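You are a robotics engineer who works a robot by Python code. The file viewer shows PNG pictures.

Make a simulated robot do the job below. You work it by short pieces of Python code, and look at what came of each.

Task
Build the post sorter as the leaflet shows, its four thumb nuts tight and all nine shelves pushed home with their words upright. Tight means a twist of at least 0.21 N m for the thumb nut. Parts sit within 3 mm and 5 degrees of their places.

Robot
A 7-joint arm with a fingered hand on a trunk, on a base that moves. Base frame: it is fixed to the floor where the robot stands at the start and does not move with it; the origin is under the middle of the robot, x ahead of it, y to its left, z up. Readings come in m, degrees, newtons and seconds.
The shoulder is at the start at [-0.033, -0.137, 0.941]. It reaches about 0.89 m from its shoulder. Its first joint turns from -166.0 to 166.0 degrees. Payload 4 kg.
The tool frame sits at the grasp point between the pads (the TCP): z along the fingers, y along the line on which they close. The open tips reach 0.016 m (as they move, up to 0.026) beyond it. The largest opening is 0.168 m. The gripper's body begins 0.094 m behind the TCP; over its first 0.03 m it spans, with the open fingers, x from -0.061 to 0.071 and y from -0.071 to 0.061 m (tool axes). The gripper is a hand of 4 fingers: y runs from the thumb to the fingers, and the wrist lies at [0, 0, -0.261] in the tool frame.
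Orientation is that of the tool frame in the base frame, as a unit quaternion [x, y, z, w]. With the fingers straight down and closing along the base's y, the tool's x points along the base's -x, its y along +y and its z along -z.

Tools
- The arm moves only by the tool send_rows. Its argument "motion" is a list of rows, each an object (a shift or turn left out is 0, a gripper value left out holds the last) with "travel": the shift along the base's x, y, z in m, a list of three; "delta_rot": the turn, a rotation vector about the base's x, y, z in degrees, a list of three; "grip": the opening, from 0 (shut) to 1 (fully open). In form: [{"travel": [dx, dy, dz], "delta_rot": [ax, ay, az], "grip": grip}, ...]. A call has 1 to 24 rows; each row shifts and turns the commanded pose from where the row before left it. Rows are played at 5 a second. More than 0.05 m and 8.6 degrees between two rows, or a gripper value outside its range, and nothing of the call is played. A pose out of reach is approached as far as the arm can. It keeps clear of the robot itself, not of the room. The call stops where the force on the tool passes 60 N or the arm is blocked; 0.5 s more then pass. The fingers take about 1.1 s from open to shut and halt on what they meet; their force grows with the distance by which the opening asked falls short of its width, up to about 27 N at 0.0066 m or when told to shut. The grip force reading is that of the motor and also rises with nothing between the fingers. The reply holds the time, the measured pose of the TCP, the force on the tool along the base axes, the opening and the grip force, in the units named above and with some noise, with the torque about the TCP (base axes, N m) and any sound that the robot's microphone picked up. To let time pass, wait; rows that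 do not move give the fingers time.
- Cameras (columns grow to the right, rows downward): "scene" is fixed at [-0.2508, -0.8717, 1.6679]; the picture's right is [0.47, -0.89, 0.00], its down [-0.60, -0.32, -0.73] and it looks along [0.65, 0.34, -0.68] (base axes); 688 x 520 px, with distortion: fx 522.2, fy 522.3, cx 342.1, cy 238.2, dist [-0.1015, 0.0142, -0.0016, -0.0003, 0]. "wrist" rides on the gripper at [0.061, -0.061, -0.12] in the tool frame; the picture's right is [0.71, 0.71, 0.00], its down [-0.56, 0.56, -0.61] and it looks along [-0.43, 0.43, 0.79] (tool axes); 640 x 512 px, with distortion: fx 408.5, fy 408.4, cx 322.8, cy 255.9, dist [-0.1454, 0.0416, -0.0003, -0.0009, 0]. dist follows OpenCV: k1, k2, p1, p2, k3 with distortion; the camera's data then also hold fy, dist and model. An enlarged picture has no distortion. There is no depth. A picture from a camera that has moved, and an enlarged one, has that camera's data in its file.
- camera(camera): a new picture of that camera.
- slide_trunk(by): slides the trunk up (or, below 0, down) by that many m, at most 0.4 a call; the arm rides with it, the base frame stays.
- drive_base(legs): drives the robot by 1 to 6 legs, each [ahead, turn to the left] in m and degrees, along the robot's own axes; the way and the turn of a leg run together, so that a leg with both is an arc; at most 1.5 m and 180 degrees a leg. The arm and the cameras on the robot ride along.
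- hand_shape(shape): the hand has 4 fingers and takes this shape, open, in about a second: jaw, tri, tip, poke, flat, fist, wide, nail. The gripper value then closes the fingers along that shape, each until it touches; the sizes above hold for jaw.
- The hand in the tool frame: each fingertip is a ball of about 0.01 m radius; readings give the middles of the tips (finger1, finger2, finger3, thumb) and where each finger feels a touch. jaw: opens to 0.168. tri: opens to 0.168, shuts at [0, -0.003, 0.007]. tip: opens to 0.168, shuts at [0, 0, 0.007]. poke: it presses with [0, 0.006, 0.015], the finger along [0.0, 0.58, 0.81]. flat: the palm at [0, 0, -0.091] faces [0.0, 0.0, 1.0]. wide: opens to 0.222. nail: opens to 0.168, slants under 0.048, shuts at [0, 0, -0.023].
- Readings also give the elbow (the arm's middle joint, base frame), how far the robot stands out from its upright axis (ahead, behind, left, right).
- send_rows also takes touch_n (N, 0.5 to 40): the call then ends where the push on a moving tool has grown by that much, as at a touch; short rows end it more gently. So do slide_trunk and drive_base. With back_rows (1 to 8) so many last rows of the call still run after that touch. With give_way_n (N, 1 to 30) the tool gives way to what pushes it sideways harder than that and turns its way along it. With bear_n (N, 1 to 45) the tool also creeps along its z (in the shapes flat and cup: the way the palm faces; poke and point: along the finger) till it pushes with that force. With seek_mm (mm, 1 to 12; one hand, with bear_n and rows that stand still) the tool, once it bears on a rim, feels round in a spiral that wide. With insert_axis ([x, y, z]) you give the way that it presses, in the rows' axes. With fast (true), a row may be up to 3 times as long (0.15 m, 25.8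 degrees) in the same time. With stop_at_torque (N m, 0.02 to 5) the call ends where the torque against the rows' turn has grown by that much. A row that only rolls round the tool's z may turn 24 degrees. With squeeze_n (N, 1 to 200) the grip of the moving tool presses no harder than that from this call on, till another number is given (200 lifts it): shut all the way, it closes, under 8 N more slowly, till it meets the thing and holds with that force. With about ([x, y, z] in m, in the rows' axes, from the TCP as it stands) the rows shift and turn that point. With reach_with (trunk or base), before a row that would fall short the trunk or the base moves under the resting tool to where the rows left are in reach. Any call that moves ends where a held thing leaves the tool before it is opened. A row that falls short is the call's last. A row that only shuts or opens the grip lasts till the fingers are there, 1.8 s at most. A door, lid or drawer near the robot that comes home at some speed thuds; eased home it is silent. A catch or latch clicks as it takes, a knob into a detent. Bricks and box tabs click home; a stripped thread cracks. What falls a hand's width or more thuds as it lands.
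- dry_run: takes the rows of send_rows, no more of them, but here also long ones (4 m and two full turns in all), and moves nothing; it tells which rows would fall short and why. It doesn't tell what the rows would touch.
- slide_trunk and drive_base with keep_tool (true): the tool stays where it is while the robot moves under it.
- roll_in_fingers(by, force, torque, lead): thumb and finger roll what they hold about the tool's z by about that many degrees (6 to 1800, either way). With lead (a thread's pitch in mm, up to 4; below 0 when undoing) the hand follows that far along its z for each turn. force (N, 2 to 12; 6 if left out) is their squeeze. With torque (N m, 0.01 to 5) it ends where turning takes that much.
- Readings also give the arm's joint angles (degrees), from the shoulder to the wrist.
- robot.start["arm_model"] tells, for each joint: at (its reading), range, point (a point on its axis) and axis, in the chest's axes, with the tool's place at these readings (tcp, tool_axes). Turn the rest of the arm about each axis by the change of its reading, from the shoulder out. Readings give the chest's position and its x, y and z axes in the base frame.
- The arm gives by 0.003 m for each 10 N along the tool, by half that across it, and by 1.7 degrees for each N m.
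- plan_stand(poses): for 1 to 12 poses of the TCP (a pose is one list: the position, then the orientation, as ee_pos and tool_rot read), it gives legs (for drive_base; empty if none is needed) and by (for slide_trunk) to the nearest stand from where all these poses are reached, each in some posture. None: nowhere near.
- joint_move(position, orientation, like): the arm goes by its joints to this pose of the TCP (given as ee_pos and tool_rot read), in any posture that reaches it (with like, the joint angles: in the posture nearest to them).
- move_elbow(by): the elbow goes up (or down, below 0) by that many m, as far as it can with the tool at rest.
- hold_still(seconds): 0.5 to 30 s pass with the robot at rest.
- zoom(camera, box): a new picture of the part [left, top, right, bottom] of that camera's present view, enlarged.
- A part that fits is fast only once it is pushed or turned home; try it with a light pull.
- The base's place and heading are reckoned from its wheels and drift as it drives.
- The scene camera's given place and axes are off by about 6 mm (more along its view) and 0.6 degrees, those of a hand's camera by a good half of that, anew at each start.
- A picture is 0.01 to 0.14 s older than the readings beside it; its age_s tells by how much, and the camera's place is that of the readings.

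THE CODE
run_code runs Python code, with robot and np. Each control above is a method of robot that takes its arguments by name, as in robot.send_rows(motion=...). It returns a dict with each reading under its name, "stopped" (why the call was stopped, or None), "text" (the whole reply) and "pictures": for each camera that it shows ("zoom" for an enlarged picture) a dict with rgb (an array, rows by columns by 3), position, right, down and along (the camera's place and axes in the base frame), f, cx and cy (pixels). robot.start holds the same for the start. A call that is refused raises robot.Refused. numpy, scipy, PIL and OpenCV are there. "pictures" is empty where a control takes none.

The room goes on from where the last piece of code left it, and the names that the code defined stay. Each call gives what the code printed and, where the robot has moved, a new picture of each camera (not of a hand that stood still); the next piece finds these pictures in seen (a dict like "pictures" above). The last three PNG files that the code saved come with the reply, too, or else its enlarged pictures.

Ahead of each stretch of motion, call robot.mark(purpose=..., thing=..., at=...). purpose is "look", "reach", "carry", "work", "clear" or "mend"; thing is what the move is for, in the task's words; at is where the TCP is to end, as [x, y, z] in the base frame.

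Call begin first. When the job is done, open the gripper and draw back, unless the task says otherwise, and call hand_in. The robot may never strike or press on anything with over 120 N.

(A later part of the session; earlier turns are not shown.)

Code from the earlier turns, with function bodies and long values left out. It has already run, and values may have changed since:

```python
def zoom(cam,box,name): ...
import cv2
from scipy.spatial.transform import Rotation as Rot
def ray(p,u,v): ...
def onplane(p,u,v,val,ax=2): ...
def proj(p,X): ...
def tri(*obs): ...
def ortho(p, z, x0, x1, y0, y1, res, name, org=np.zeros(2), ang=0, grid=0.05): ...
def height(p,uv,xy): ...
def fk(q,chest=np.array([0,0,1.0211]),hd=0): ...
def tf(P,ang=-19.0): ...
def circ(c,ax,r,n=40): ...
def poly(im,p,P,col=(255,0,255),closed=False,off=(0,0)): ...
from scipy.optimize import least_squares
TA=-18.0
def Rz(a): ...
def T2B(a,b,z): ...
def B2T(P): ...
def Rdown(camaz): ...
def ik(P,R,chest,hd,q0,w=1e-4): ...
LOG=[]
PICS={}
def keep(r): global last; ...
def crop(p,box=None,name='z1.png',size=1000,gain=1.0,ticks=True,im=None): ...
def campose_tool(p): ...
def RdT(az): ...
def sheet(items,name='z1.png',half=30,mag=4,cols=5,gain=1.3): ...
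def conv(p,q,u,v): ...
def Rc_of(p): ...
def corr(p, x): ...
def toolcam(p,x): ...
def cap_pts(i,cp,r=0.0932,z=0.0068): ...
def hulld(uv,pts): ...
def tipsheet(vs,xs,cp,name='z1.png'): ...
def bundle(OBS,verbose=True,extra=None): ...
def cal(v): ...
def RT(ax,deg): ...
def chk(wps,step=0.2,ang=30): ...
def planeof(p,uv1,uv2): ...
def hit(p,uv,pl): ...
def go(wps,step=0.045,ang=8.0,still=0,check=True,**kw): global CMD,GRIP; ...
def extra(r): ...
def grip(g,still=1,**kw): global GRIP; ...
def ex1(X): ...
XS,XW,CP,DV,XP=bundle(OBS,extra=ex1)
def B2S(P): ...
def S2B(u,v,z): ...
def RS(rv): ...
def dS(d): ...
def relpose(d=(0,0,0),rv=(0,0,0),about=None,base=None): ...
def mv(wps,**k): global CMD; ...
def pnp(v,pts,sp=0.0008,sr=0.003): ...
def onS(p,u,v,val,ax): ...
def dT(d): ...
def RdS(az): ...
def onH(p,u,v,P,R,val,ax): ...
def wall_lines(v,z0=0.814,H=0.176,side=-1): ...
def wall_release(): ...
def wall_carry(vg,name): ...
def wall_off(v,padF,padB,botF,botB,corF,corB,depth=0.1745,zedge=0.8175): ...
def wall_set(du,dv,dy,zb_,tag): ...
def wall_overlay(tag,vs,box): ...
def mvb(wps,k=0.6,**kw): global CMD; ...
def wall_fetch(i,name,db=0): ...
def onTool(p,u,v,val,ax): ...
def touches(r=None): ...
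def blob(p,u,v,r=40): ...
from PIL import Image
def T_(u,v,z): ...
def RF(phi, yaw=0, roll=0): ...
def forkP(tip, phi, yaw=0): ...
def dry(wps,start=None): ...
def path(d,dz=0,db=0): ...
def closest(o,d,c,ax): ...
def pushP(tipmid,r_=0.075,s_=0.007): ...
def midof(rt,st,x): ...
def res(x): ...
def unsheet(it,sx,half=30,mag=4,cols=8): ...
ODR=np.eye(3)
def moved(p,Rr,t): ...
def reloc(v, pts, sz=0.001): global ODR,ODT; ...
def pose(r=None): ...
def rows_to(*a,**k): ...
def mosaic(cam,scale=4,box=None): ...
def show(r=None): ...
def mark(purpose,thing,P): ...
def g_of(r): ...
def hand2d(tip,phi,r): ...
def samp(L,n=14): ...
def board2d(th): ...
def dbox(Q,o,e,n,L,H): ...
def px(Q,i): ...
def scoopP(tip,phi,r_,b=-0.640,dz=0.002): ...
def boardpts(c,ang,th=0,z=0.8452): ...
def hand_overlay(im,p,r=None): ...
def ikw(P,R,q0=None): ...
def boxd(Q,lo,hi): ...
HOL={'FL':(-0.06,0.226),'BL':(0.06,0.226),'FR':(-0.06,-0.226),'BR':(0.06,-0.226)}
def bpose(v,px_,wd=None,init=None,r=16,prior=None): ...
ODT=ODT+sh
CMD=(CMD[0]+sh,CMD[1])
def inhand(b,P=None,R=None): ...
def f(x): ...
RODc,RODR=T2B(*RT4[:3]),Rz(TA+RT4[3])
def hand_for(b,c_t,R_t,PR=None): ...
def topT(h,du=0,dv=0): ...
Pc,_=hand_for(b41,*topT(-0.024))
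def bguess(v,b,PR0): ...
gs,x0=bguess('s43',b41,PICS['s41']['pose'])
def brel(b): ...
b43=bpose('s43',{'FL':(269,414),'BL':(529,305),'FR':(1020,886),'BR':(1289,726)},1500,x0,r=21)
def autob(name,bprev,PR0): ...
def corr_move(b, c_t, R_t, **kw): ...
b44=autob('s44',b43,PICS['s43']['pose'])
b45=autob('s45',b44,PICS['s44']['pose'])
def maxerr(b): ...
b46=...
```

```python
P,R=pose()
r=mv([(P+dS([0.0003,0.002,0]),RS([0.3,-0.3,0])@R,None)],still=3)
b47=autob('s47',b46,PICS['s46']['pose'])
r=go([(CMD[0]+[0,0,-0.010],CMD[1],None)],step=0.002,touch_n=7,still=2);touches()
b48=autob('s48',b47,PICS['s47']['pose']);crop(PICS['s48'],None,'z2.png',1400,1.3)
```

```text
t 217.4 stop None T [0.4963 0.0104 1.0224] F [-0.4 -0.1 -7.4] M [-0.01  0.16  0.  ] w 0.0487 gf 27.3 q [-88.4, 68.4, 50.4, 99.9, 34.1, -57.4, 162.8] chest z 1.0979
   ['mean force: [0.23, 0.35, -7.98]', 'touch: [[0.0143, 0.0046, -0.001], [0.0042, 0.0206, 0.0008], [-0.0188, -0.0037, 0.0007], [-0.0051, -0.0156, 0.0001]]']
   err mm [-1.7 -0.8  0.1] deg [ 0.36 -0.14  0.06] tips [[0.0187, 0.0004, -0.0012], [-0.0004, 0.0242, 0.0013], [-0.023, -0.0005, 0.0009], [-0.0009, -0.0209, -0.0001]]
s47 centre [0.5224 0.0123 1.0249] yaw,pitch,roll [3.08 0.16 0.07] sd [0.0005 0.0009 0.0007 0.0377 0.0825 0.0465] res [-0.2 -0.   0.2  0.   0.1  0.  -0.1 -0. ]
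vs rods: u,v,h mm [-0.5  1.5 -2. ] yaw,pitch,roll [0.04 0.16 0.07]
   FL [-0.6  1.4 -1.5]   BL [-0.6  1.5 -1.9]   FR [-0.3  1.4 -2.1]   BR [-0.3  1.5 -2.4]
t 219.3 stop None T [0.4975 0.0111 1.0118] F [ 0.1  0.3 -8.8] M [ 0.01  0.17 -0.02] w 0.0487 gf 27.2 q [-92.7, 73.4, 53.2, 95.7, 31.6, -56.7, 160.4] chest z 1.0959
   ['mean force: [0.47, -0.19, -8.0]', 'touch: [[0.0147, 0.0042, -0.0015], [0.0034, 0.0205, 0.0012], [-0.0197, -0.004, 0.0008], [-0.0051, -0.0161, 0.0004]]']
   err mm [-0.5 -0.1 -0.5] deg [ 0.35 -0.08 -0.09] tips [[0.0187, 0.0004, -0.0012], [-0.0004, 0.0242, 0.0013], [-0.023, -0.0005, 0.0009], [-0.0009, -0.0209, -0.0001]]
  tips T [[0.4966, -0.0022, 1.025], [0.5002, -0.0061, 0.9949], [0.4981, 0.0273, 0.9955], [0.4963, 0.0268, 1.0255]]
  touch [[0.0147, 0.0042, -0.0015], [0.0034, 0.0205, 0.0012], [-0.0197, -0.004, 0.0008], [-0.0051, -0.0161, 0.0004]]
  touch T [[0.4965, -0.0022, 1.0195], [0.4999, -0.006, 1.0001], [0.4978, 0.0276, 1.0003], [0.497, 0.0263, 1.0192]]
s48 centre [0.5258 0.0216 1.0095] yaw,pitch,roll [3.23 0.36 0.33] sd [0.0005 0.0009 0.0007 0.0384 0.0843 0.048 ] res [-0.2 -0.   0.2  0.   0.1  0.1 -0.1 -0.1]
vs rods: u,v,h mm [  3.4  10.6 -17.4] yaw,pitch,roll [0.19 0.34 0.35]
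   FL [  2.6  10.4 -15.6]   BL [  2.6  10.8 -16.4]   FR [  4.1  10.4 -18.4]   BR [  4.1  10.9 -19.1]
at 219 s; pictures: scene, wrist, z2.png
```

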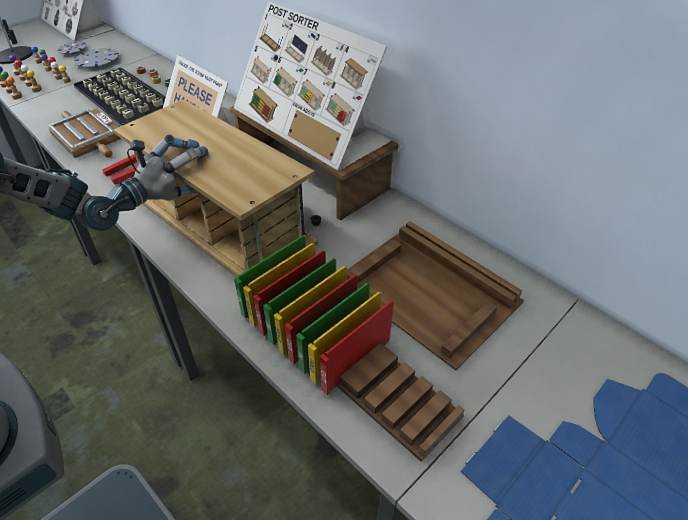

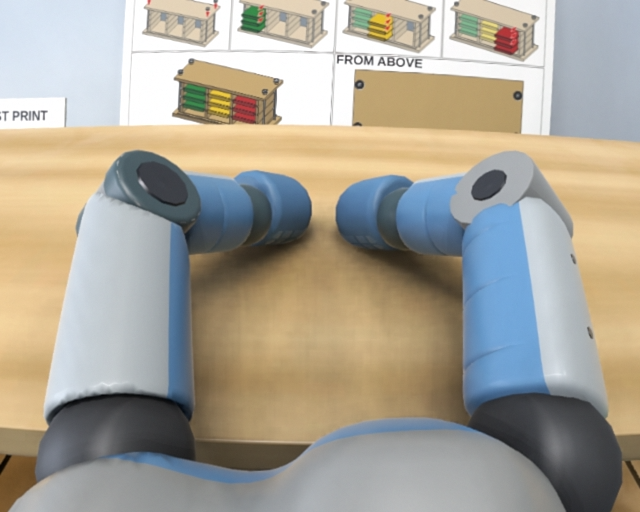

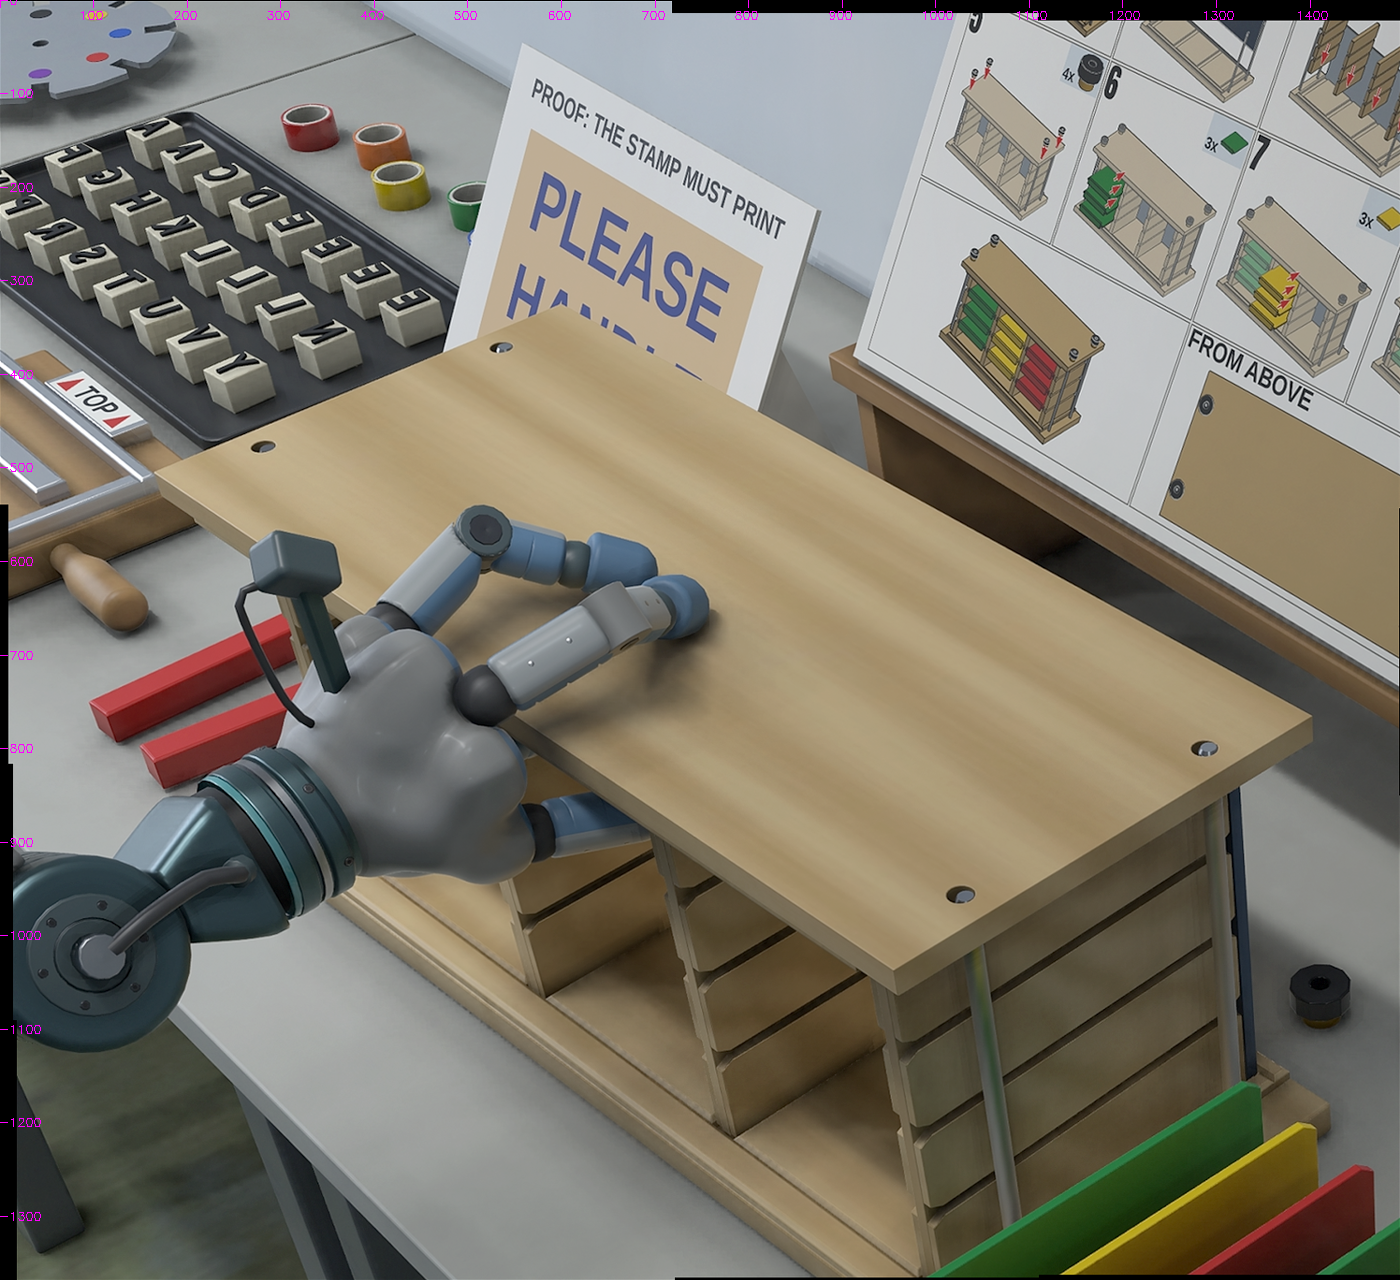

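```python
r=go([(CMD[0]+dS([0.0004,0,-0.018]),CMD[1],None)],step=0.002,touch_n=9,still=2);touches()
PICS['s49']=mosaic('scene',6,(90,50,330,290));crop(PICS['s49'],None,'z2.png',1400,1.3)
p=cal('s49');it=[(k,'s49',*proj(p,RODc+RODR@np.r_[HOL[k],-0.008])[0]) for k in HOL];sheet(it,half=45,mag=4,cols=4)
```

```text
t 222.0 stop stopped in row 11: the force on the tool changed by as much as was asked; the commanded pose now lies on the row's line, as far along as the tool got T [0.4969 0.0109 0.9988] F [ 0.8 -1.2 -2.1] M [-0.07  0.14  0.  ] w 0.048 gf 26.7 q [-94.3, 75.2, 56.3, 92.9, 31.8, -57.1, 160.5] chest z 1.0963
   ['touch: [[0.0136, 0.0039, -0.0004], [0.0047, 0.0205, 0.0014], [-0.0191, -0.0042, 0.0002], [-0.0047, -0.016, 0.0009]]', "stopped in row 11: the force on the tool changed by as much as was asked; the commanded pose now lies on the row's line, as far along as the tool got"]
   err mm [-1.6 -0.3  4.5] deg [ 0.39 -0.29  0.  ] tips [[0.0187, 0.0004, -0.0012], [-0.0004, 0.0242, 0.0013], [-0.023, -0.0005, 0.0009], [-0.0005, -0.0208, 0.0007]]
  tips T [[0.4959, -0.0024, 1.012], [0.4996, -0.0063, 0.9818], [0.4975, 0.0271, 0.9825], [0.4963, 0.0263, 1.0128]]
  touch [[0.0136, 0.0039, -0.0004], [0.0047, 0.0205, 0.0014], [-0.0191, -0.0042, 0.0002], [-0.0047, -0.016, 0.0009]]
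  touch T [[0.4969, -0.0013, 1.0059], [0.4995, -0.0071, 0.9881], [0.4966, 0.0271, 0.9879], [0.4968, 0.0257, 1.0064]]
at 222 s; pictures: scene, wrist, z2.png, z1.png
```

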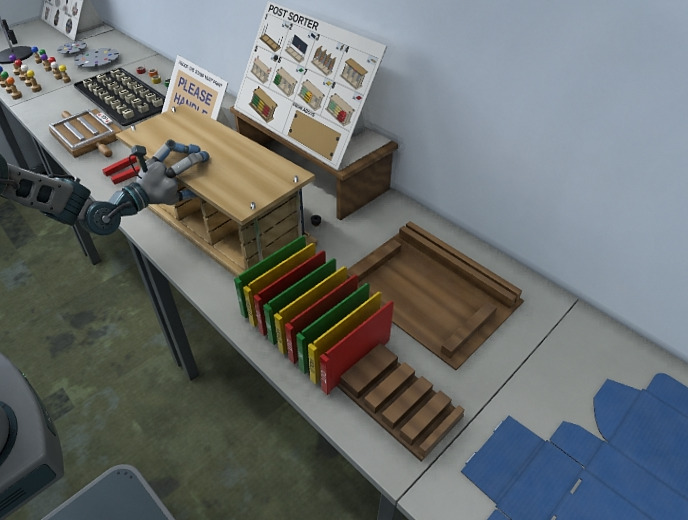

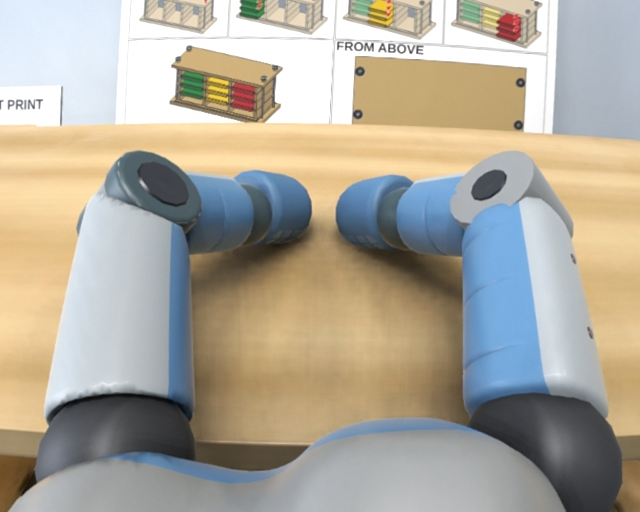

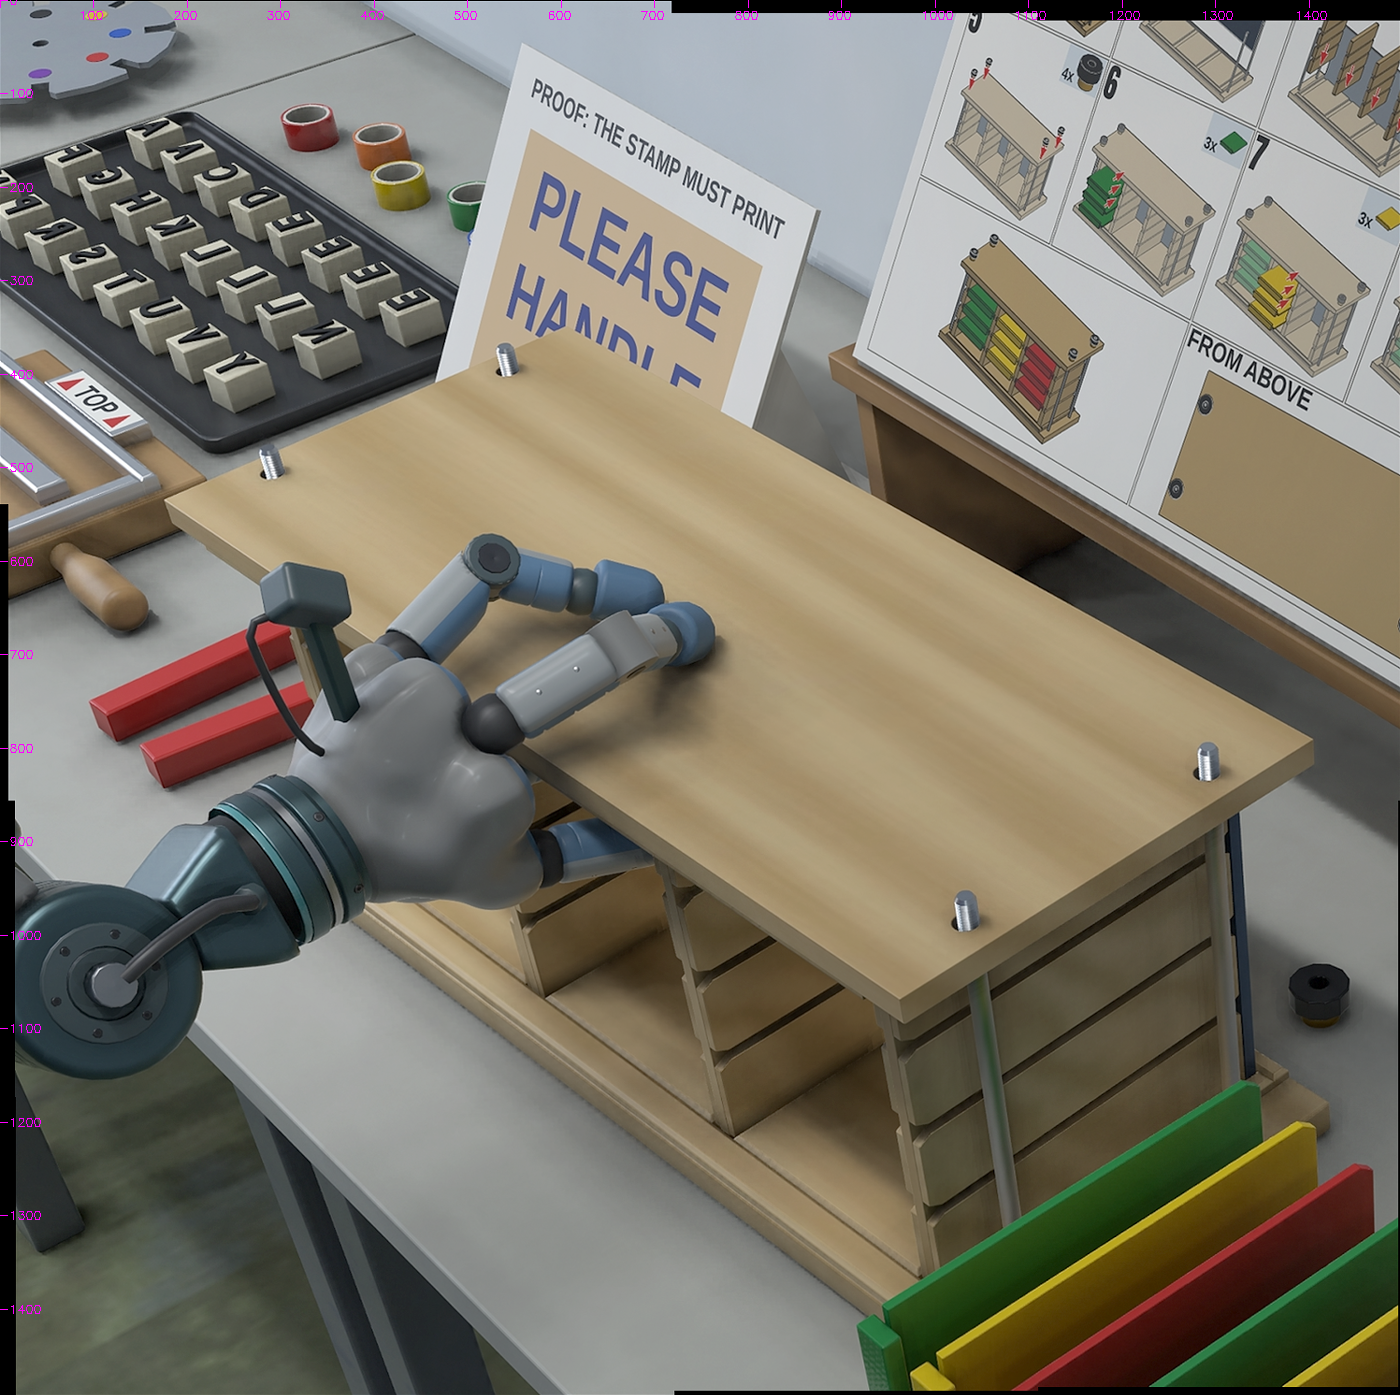

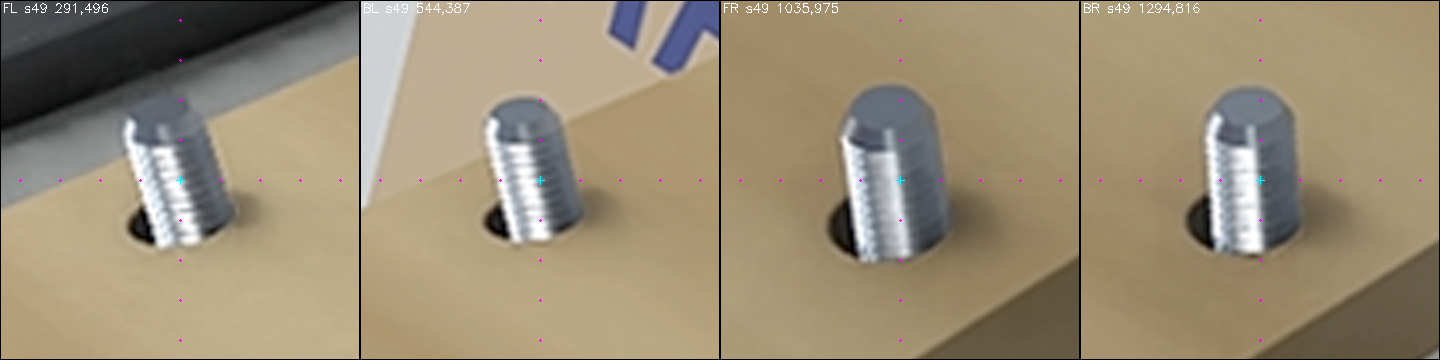

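```python
uv=unsheet(it,[(180,222),(533,217),(888,225),(1243,220)],half=45,mag=4,cols=4);p=cal('s49')
def f(x):
    c=RODc+RODR@x[:3];return np.concatenate([proj(p,c+RODR@np.r_[HOL[k],0])[0]-uv_ for k,uv_ in zip(HOL,uv)]+[x[:2]/0.001])
s_=least_squares(f,[0,0,-0.013],x_scale=.001);print('top vs rod tips',s_.x.round(4),s_.fun.round(1))
p=cal('s1');s=PICS['s1']['rgb'].shape[1]/1500
itn=[(str(i),'s1',x*s,y*s) for i,(x,y) in enumerate([(388,224),(456,278),(573,362),(645,406)])]
itn+=[('standL','s1',381*s,66*s),('standR','s1',724*s,272*s),('leafR','s1',714*s,256*s),('leafL','s1',393*s,65*s)]
sheet(itn,half=36,mag=5,cols=4,gain=1.8)
```

```text
top vs rod tips [-0.001   0.0011 -0.0126] [-0.7 -0.5  0.5  0.5 -0.  -0.5  0.7  0.5 -1.   1.1]
at 222 s; pictures: z1.png
```

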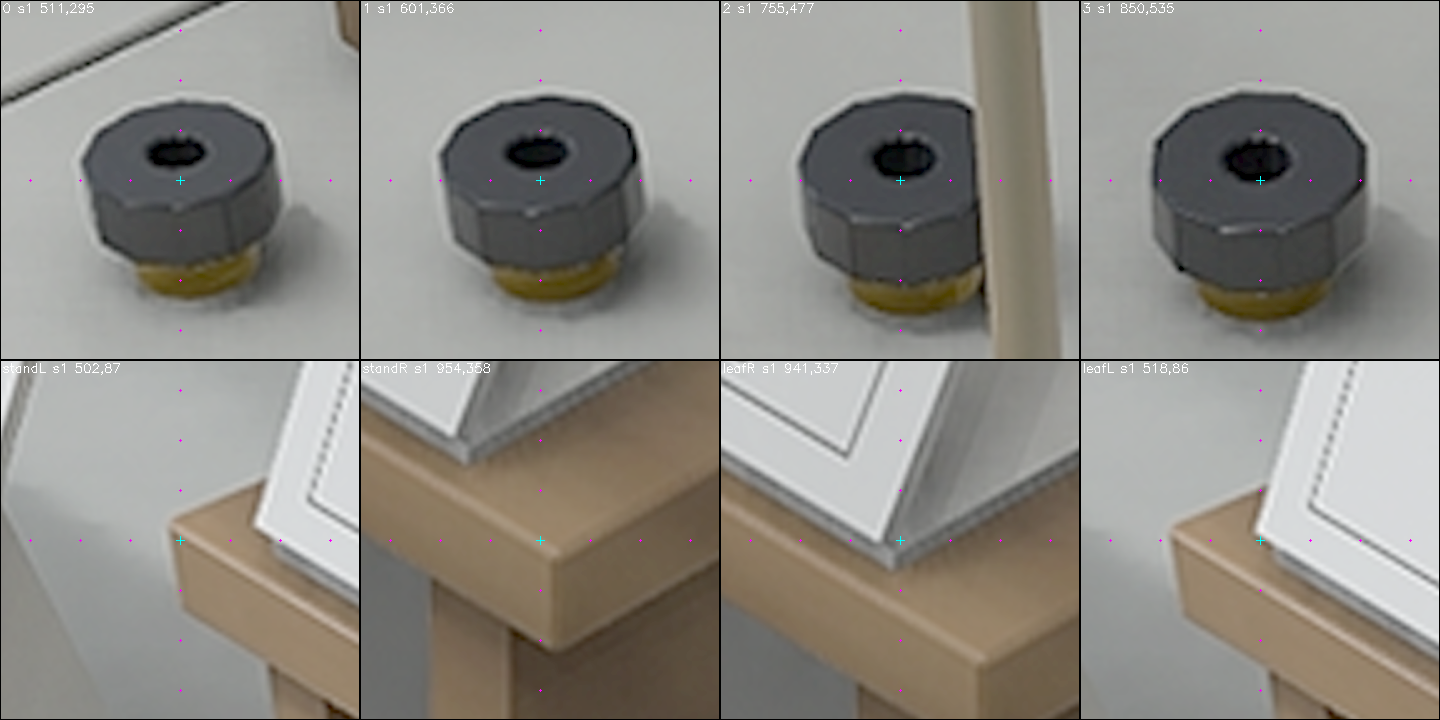

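```python
uv=unsheet(itn,[(177,152),(536,153),(904,158),(1258,160),(170,526),(556,556),(882,542),(1256,530)],half=36,mag=5,cols=4)
NUT=[onplane(p,*uv[i],0.8197) for i in range(4)]
for X in NUT: print('nut T',B2T(X).round(4),'S',B2S(X).round(4))
for i,z in ((4,0.94),(5,0.94),(6,0.944),(7,0.944)): X=onplane(p,*uv[i],z);print(itn[i][0],B2T(X).round(4),B2S(X).round(4))
o,d=ray(p,*uv[3]);dist=np.linalg.norm(NUT[3]-o);ca=d@p['along'];print('nut dia',(1368-1152)/5/p['f']*dist*ca,'foot',(1330-1197)/5/p['f']*dist*ca,'bore',(1288-1226)/5/p['f']*dist*ca)
# leaflet's top corner, taken in the plane of its side edge
ps=cal('s43');print('leaflet top right',B2T(onplane(corr(robot.camera(camera='scene')['pictures']['scene'],XS),384,46,1.2)))
pc=corr(robot.camera(camera='scene')['pictures']['scene'],XS);o,d=ray(pc,384,46);o=B2T(o);d=B2T(d);print(o+d*(-0.187-o[1])/d[1])
for k in HOL: print(k,B2T(RODc+RODR@np.r_[HOL[k],0]).round(4))
```

```text
nut T [0.6925 0.196  0.8197] S [0.1775 0.1761 0.8197]
nut T [0.6845 0.0827 0.8197] S [0.1635 0.0633 0.8197]
nut T [ 0.6804 -0.084   0.8197] S [ 0.1506 -0.1029  0.8197]
nut T [ 0.6839 -0.1686  0.8197] S [ 0.1497 -0.1875  0.8197]
standL [0.7449 0.2525 0.94  ] [0.2328 0.2297 0.94  ]
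standR [ 0.74   -0.2061  0.94  ] [ 0.2037 -0.228   0.94  ]
leafR [ 0.7447 -0.1847  0.944 ] [ 0.2095 -0.2069  0.944 ]
leafL [0.7498 0.2384 0.944 ] [0.237  0.2154 0.944 ]
nut dia 0.026916999496946835 foot 0.01657389320876819 bore 0.007726175781531035
leaflet top right [ 0.9012 -0.1734  1.2   ]
[ 0.8851 -0.187   1.2086]
FL [0.4511 0.2333 1.0158]
BL [0.5709 0.2397 1.0158]
FR [ 0.475  -0.218   1.0158]
BR [ 0.5948 -0.2117  1.0158]
at 222 s; pictures: none, as the robot has not moved
```

```python
def body_overlay(v,size=640,hw=0.10):
    p=cal(v);P,R=PICS[v].get('pose') or (np.array(PICS[v]['read']['ee_pos']),Rot.from_quat(PICS[v]['read']['tool_rot']).as_matrix())
    if v in('s43','s49'): P=P+[0,0,-0.003]
    c=P-R[:,2]*0.14;u,w=proj(p,c)[0];h=hw*1.3*p['f']/np.linalg.norm(c-p['position']);m=size/2/h
    q=dict(p);q['f']=p['f']*m;q['cx']=(p['cx']-u)*m+size/2;q['cy']=(p['cy']-w)*m+size/2
    im=cv2.warpAffine(p['rgb'],np.array([[m,0,size/2-u*m],[0,m,size/2-w*m]]),(size,size),flags=cv2.INTER_CUBIC);im=(255*(im/255.)**(1/1.4)).astype(np.uint8).copy()
    for s_,r_,col in ((-0.10,0.056,(255,0,255)),(-0.12,0.05,(255,255,0)),(-0.14,0.04,(0,255,255)),(-0.16,0.031,(0,255,0))): poly(im,q,circ(P+R[:,2]*s_,R[:,2],r_),col)
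    return im
Image.fromarray(np.vstack([np.hstack([body_overlay(v) for v in vs]) for vs in (('s34','s35','s36'),('s37','s41','s49'))])).save('z1.png')
```

```text
at 222 s; pictures: z1.png
```

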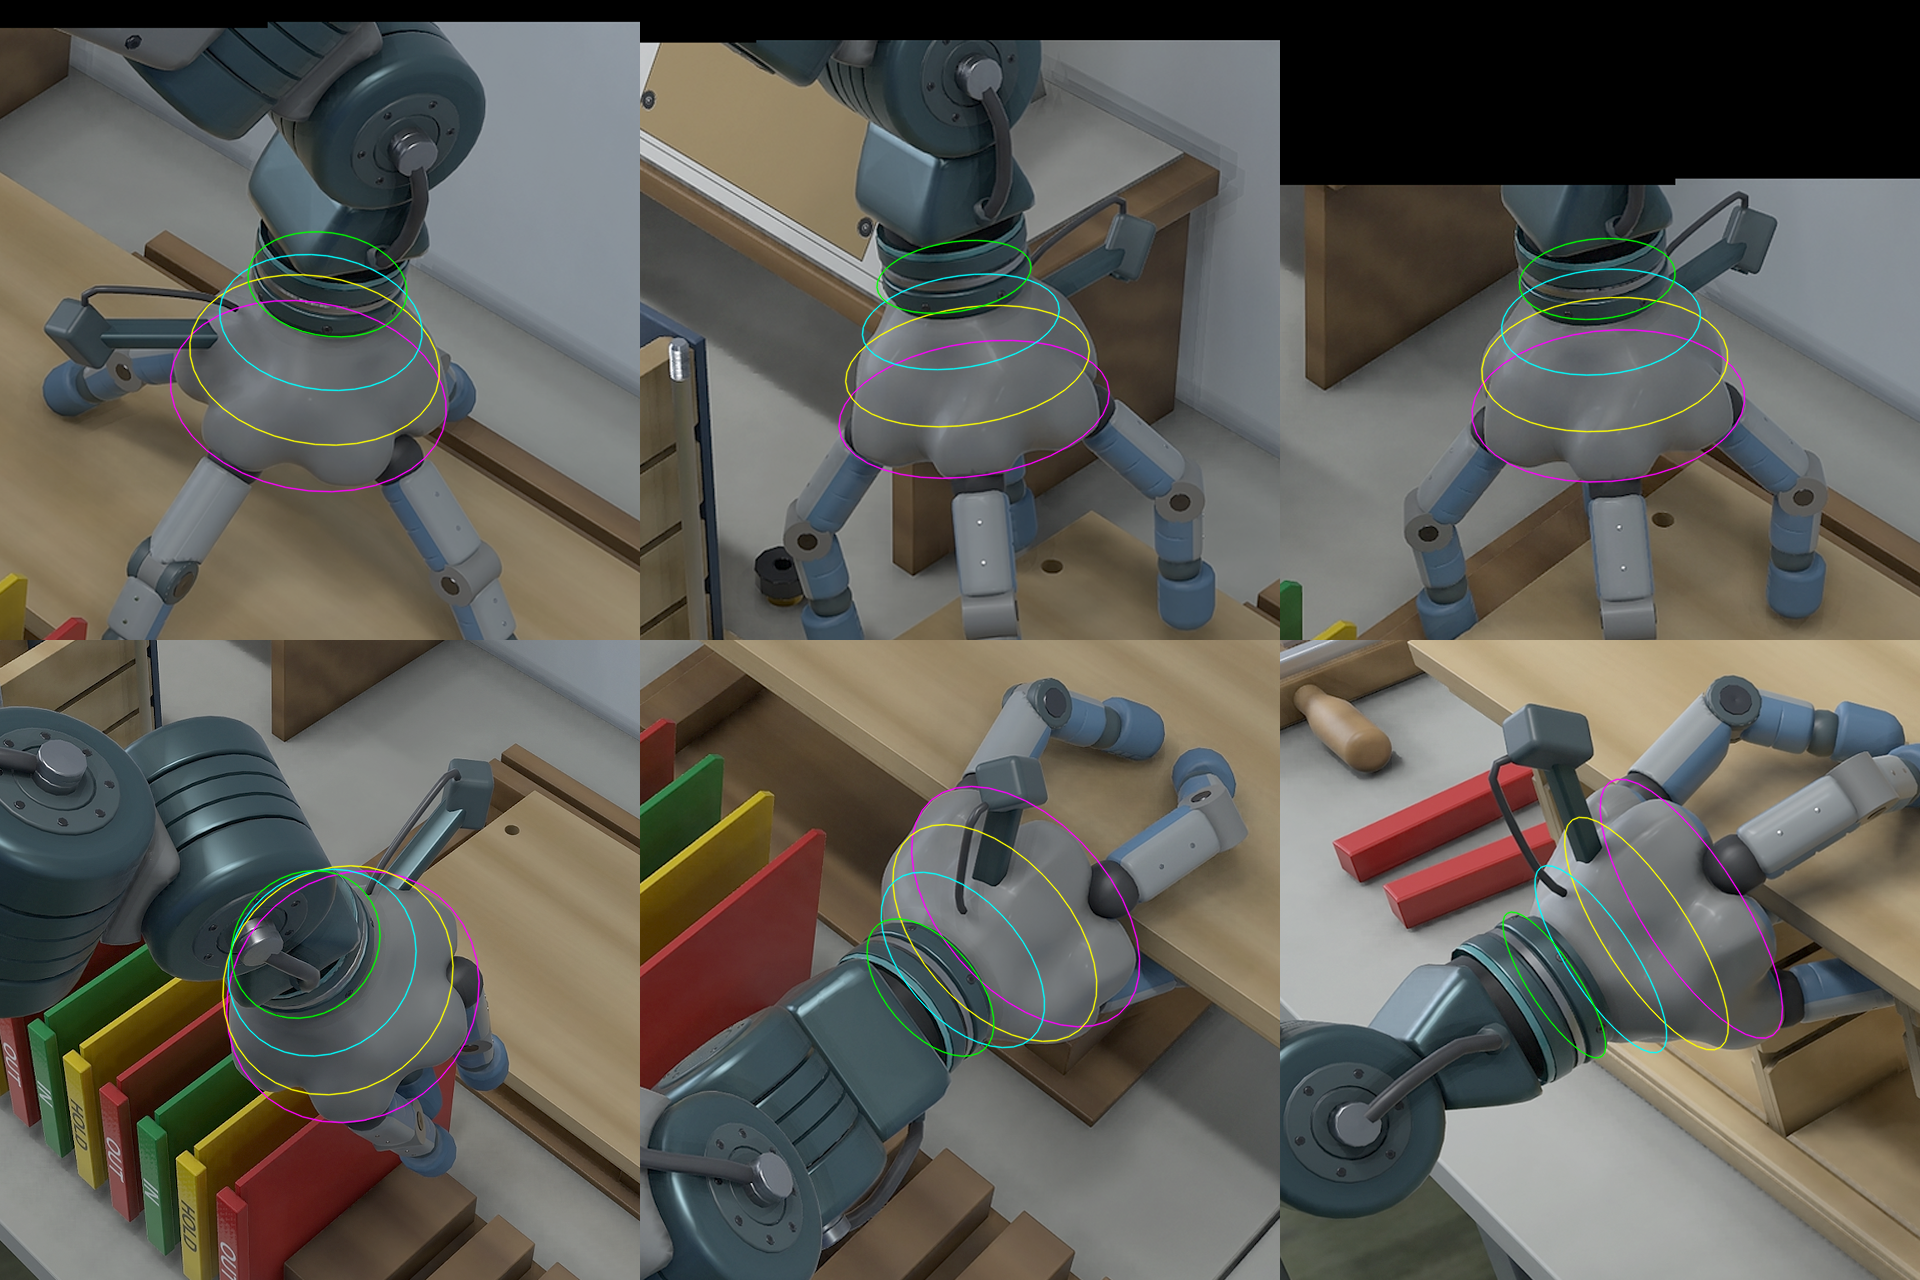

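```python
pc=corr(robot.camera(camera='scene')['pictures']['scene'],XS)
pz=corr(zoom('scene',[60,200,260,400],'z1.png'),XS)
for n,(x,y) in {'legA':(193,379),'legB':(98,264)}.items(): print(n,B2T(onplane(pc,x,y,0)).round(3))
def basepose():
    x,y,h=last['robot x, y, heading'];return B2T(ODR@np.array([x,y,0])+ODT)[:2],h+np.degrees(np.arctan2(ODR[1,0],ODR[0,0]))-TA
print(basepose())
P,R=pose()
Wd=[(P+dS([-0.105,0,0]),R,None),(P+dS([-0.108,0,0.05]),R,None),(T2B(0.30,-0.08,1.13),RF(50,35),None),(T2B(0.21,-0.14,1.13),RdS(90),None)]
print(dry(Wd)[:300])
def virt(W,bt,hd_):
    # the same poses as seen from another stand, expressed at the present one
    b0,h0=basepose();Q=Rz(h0-hd_);return [(T2B(*b0,0)+Q@(w[0]-T2B(*bt,0)),Q@w[1],None) for w in W]
def nutW(i,k):
    X=NUT[i];Y=RODc+RODR@np.r_[HOL[k],0]
    return [(np.r_[X[:2],1.08],RdS(90),None),(np.r_[X[:2],0.8185],RdS(90),None),(np.r_[X[:2],1.08],RdS(90),None),(Y+[0,0,0.05],RdS(90),None),(Y+[0,0,0.005],RdS(90),None)]
for bt in ((0.07,-0.03),(0.05,-0.05),(0.08,-0.08)):
    WW=sum([nutW(i,k) for i,k in ((1,'FL'),(0,'BL'),(2,'FR'),(3,'BR'))],[])
    print(bt,dry(Wd+virt(WW[:10],bt,0))[:160].split('\n')[0],'|',dry(Wd+virt(WW[10:],bt,0))[:160].split('\n')[0])
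```

```text
legA [0.38  0.202 0.   ]
legB [0.4   1.012 0.   ]
(array([-0.2065, -0.2693]), np.float64(0.22227163124314586))
every row is in reach
fingertips at the last pose, as now bent (base frame): [[0.174, -0.188, 1.133], [0.17, -0.219, 1.131], [0.138, -0.209, 1.131], [0.147, -0.18, 1.131]]
(0.07, -0.03) would fall short: row 6 (row 6: joint 4 at its end (1 is at the shoulder); short by 0.02 m and 0.0 degrees; another posture of the arm reaches the last pose; wi | would fall short: row 6 (row 6: joint 4 at its end (1 is at the shoulder); short by 0.019 m and 0.0 degrees; another posture of the arm reaches the last pose; w
(0.05, -0.05) would fall short: row 6 (row 6: joint 4 at its end (1 is at the shoulder); short by 0.02 m and 0.0 degrees; another posture of the arm reaches the last pose; wi | would fall short: row 6 (row 6: joint 4 at its end (1 is at the shoulder); short by 0.019 m and 0.0 degrees; another posture of the arm reaches the last pose; w
(0.08, -0.08) would fall short: row 6 (row 6: joint 4 at its end (1 is at the shoulder); short by 0.019 m and 0.0 degrees; another posture of the arm reaches the last pose; w | would fall short: row 6 (row 6: joint 4 at its end (1 is at the shoulder); short by 0.02 m and 0.0 degrees; another posture of the arm reaches the last pose; wi
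at 222 s; pictures: scene, wrist, z1.png
```

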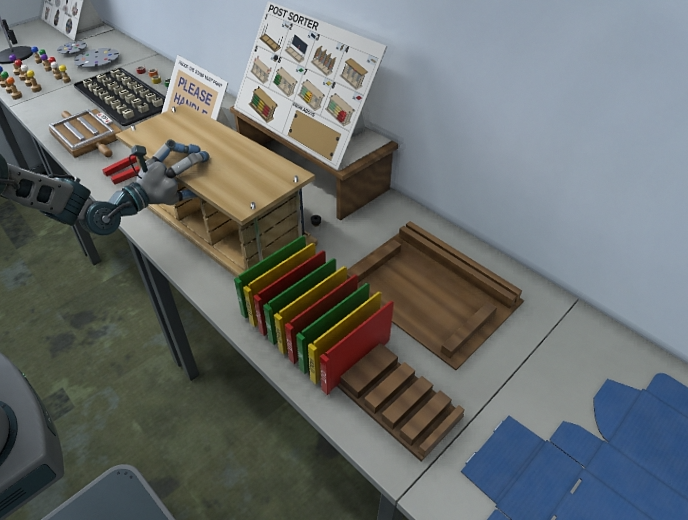

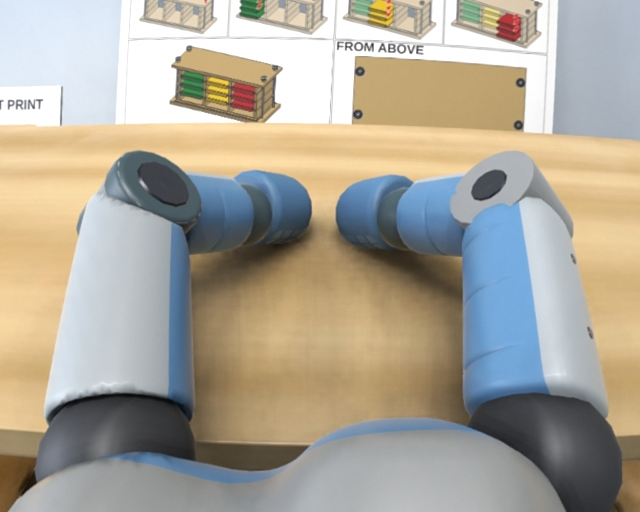

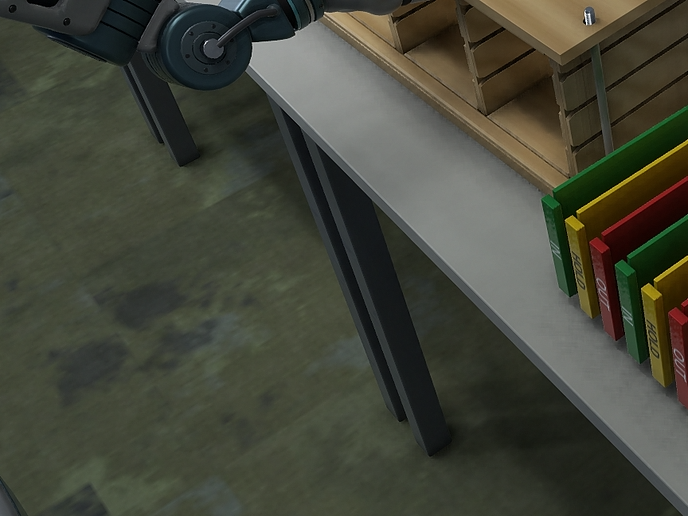

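```python
P,R=pose();R=RS([0,1.0,0])@R
mark('clear','top board',P+dS([-0.11,0,0.12]))
r=grip(g_of(0.031),still=1);touches()
P=P+[0,0,-0.001]
r=mv([(P+dS([-0.107,0,0]),R,None)],step=0.015,touch_n=None if False else 8) if False else mv([(P+dS([-0.107,0,0]),R,None,0.016),(P+dS([-0.108,-0.005,0.04]),RS([0,6,0])@R,None),(P+dS([-0.09,-0.03,0.12]),RS([0,20,0])@R,None)]);touches()
PICS['s50']=mosaic('scene',6,(90,50,330,290));crop(PICS['s50'],None,'z2.png',1400,1.3)
p=cal('s50');it=[(k,'s50',*proj(p,RODc+RODR@np.r_[HOL[k],-0.008])[0]) for k in HOL];sheet(it,half=45,mag=4,cols=4)
```

```text
t 223.3 stop None T [0.497  0.0109 0.9988] F [-0.5 -1.4 -2.8] M [0.   0.09 0.02] w 0.0485 gf 26.5 q [-94.3, 75.2, 56.4, 92.9, 31.8, -57.1, 160.6] chest z 1.0964
   ['mean force: [-0.46, -1.09, -2.61]', 'touch: [[0.0154, 0.0034, -0.001], [0.0042, 0.0203, 0.0003], [-0.0184, -0.0039, 0.0014], [-0.0044, -0.0158, -0.0007]]']
   tips [[0.0187, 0.0004, -0.0012], [-0.0004, 0.0242, 0.0013], [-0.023, -0.0005, 0.0009], [-0.0005, -0.0208, 0.0007]]
  tips T [[0.496, -0.0023, 1.012], [0.4997, -0.0062, 0.9818], [0.4976, 0.0272, 0.9825], [0.4964, 0.0263, 1.0128]]
  touch [[0.0154, 0.0034, -0.001], [0.0042, 0.0203, 0.0003], [-0.0184, -0.0039, 0.0014], [-0.0044, -0.0158, -0.0007]]
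  touch T [[0.4963, -0.0022, 1.0075], [0.4985, -0.0066, 0.9878], [0.4979, 0.0265, 0.9882], [0.4953, 0.0253, 1.0065]]
t 226.0 stop None T [ 0.4139 -0.0235  1.1103] F [  4.6  -0.8 -31.2] M [-0.01 -0.01  0.01] w 0.047 gf 23.5 q [-108.7, 95.8, 17.6, 103.8, 9.9, -11.0, 139.0] chest z 1.0818
   ['touch: [[0.0126, 0.0048, -0.0009], [0.0038, 0.0217, 0.0041], [-0.0227, -0.003, 0.0022], [-0.0053, -0.013, -0.0014]]']
   err mm [ 5.3  0.4 -7.5] deg [-0.06  0.97  0.08] tips [[0.0181, -0.0002, -0.0009], [-0.0006, 0.0272, 0.0035], [-0.0265, -0.0001, 0.0029], [-0.0002, -0.0183, -0.0018]]
  tips T [[0.4183, -0.0356, 1.123], [0.4116, -0.0429, 1.0911], [0.4091, -0.0054, 1.0913], [0.4158, -0.01, 1.1226]]
  touch [[0.0126, 0.0048, -0.0009], [0.0038, 0.0217, 0.0041], [-0.0227, -0.003, 0.0022], [-0.0053, -0.013, -0.0014]]
  touch T [[0.4157, -0.0356, 1.1161], [0.4145, -0.0418, 1.0974], [0.4101, -0.0058, 1.096], [0.4137, -0.0104, 1.1156]]
at 226 s; pictures: scene, wrist, z2.png, z1.png
```

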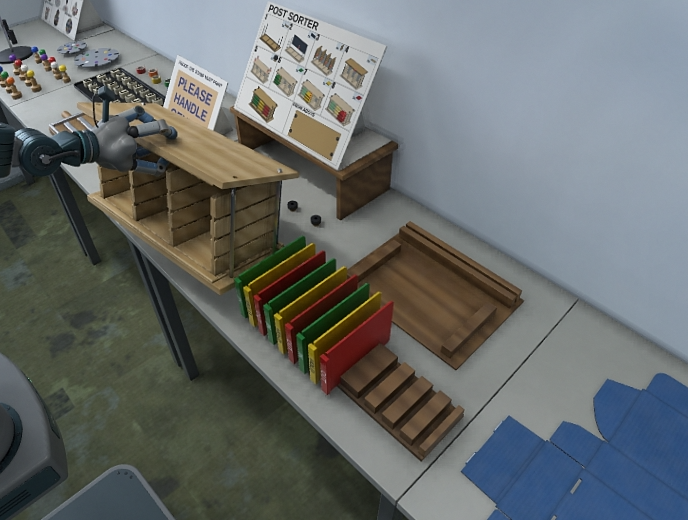

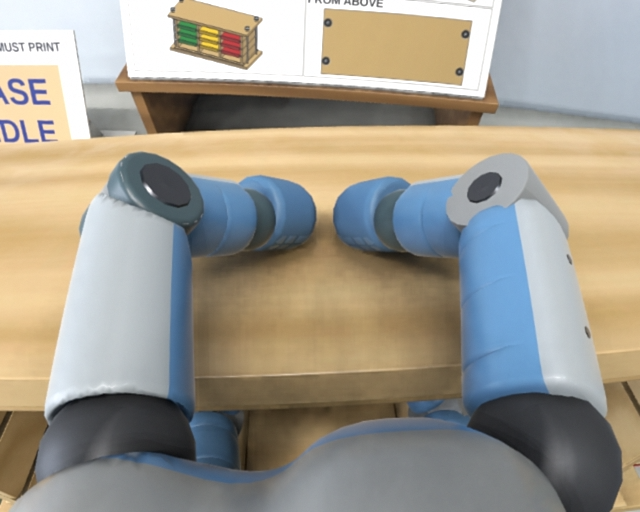

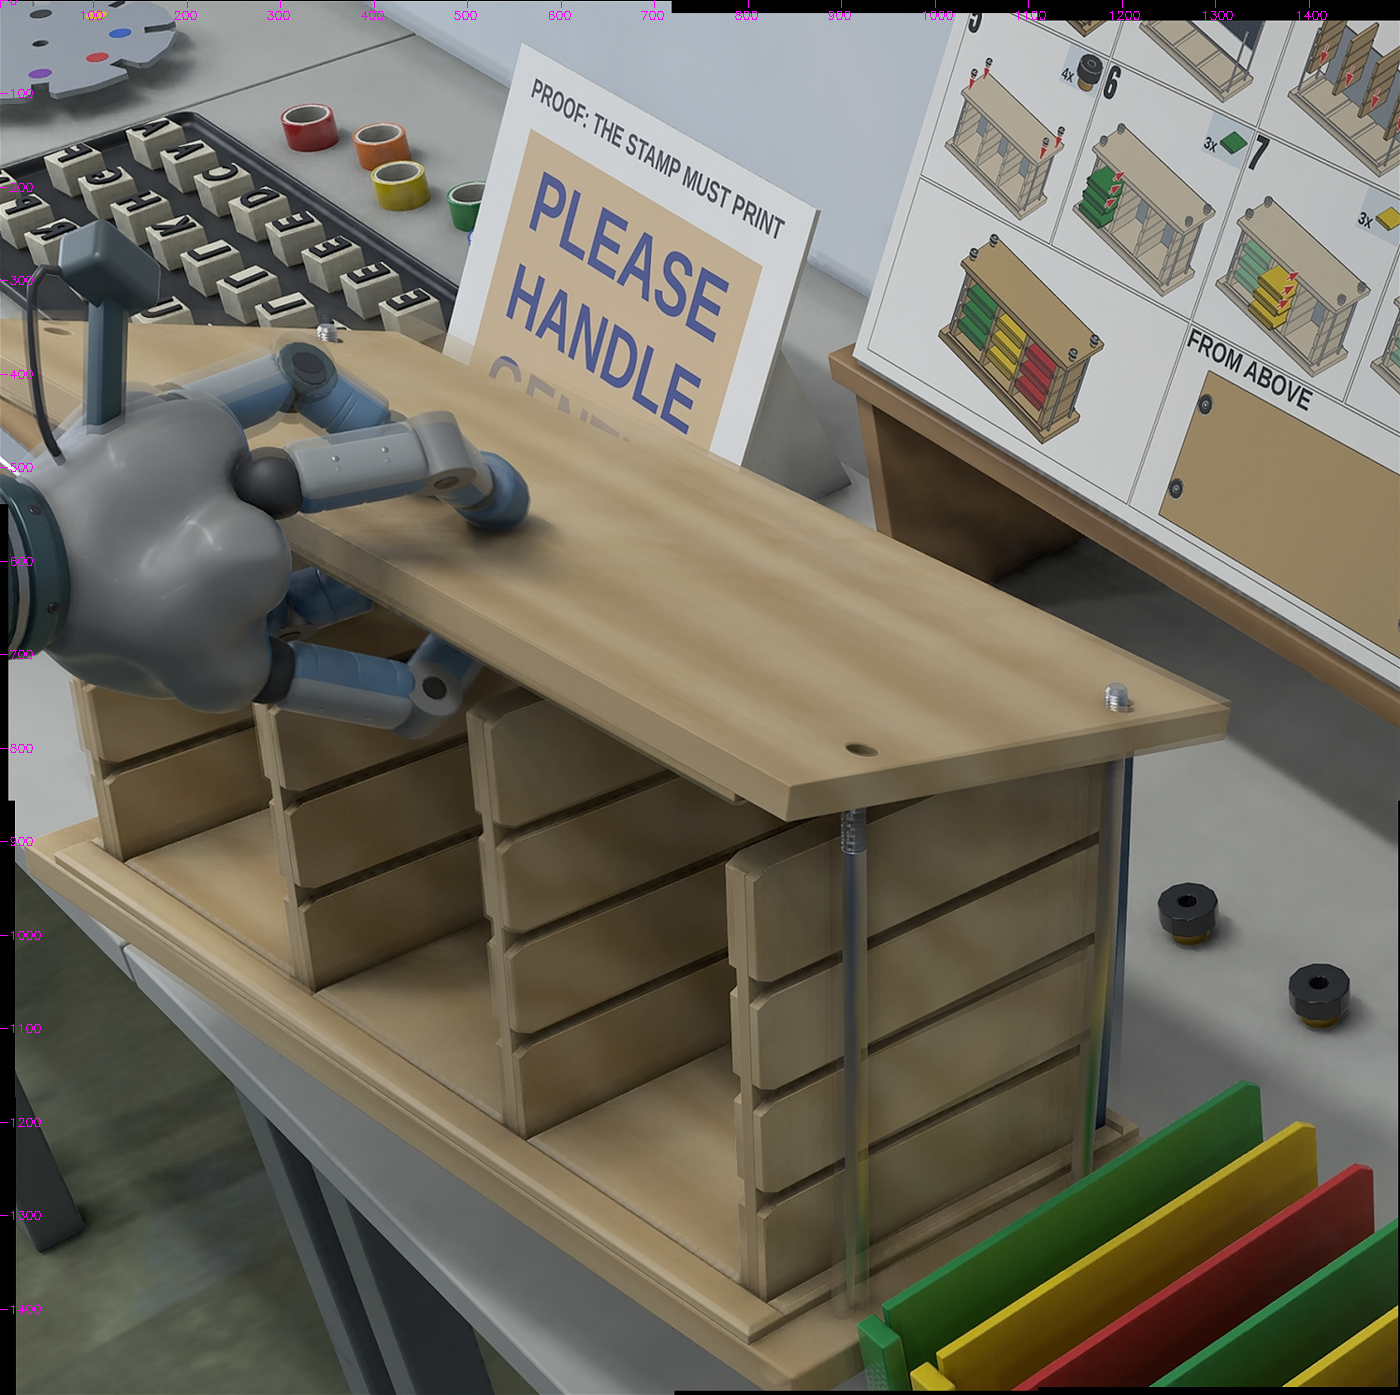

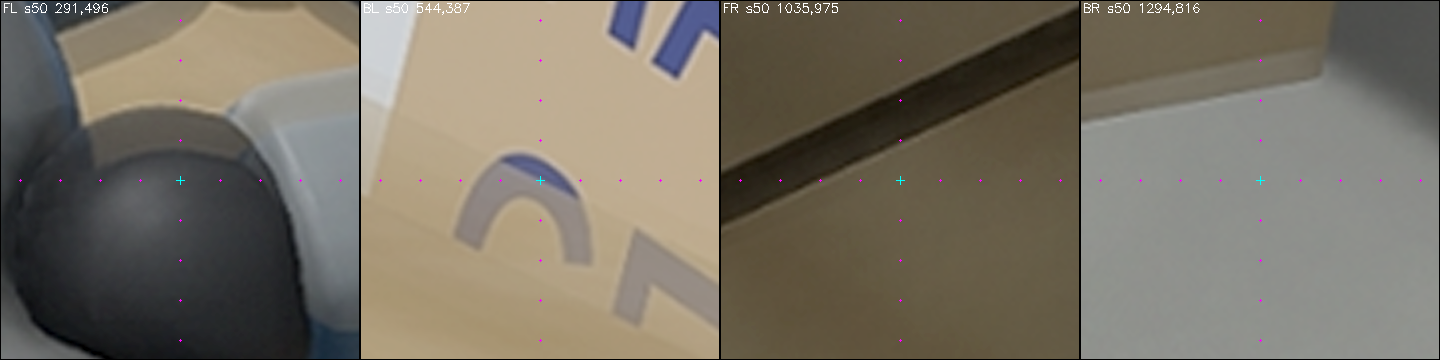

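```python
PICS['s51']=mosaic('scene',4,(50,70,330,310));crop(PICS['s51'],None,'z2.png',1500,1.3)
r=robot.camera(camera='wrist');print(r['text'][:300])
print(PICS['s51']['rgb'].shape);print(LOG[-1]['text'])
```

```text
taken
(1002, 1172, 3)
clock: 226.0
ee_pos: [0.3863, -0.1495, 1.1123]
tool_rot: [0.716, -0.4, 0.555, -0.142]
contact_force: [4.1, -2.2, -31.2]
torque: [-0.01, -0.01, 0.01]
gripper_width: 0.047
grip_force: 23.5
shape: jaw
fingertips: [[0.0181, -0.0002, -0.0009], [-0.0006, 0.0272, 0.0035], [-0.0265, -0.0001, 0.0029], [-0.0002, -0.0183, -0.0018]]
touch: [[0.0126, 0.0048, -0.0009], [0.0038, 0.0217, 0.0041], [-0.0227, -0.003, 0.0022], [-0.0053, -0.013, -0.0014]]
joint angles: [-108.7, 95.8, 17.6, 103.8, 9.9, -11.0, 139.0]
elbow: [-0.1124, -0.0536, 1.3261]
joints allow a turn about the tool's z of: [30.0, -310.0]
trunk travel left (down, up): [-0.58, 0.01]
robot x, y, heading: [-0.2796, -0.1936, -17.6]
stands out: [0.643, 0.256, 0.302, 0.267]
chest position: [-0.2785, -0.1932, 1.0818]
chest axes: [[0.9544, -0.2986, -0.0026], [0.2986, 0.9544, -0.001], [0.0028, 0.0002, 1.0]]
stops so far: 1
at 230 s; pictures: z2.png
```

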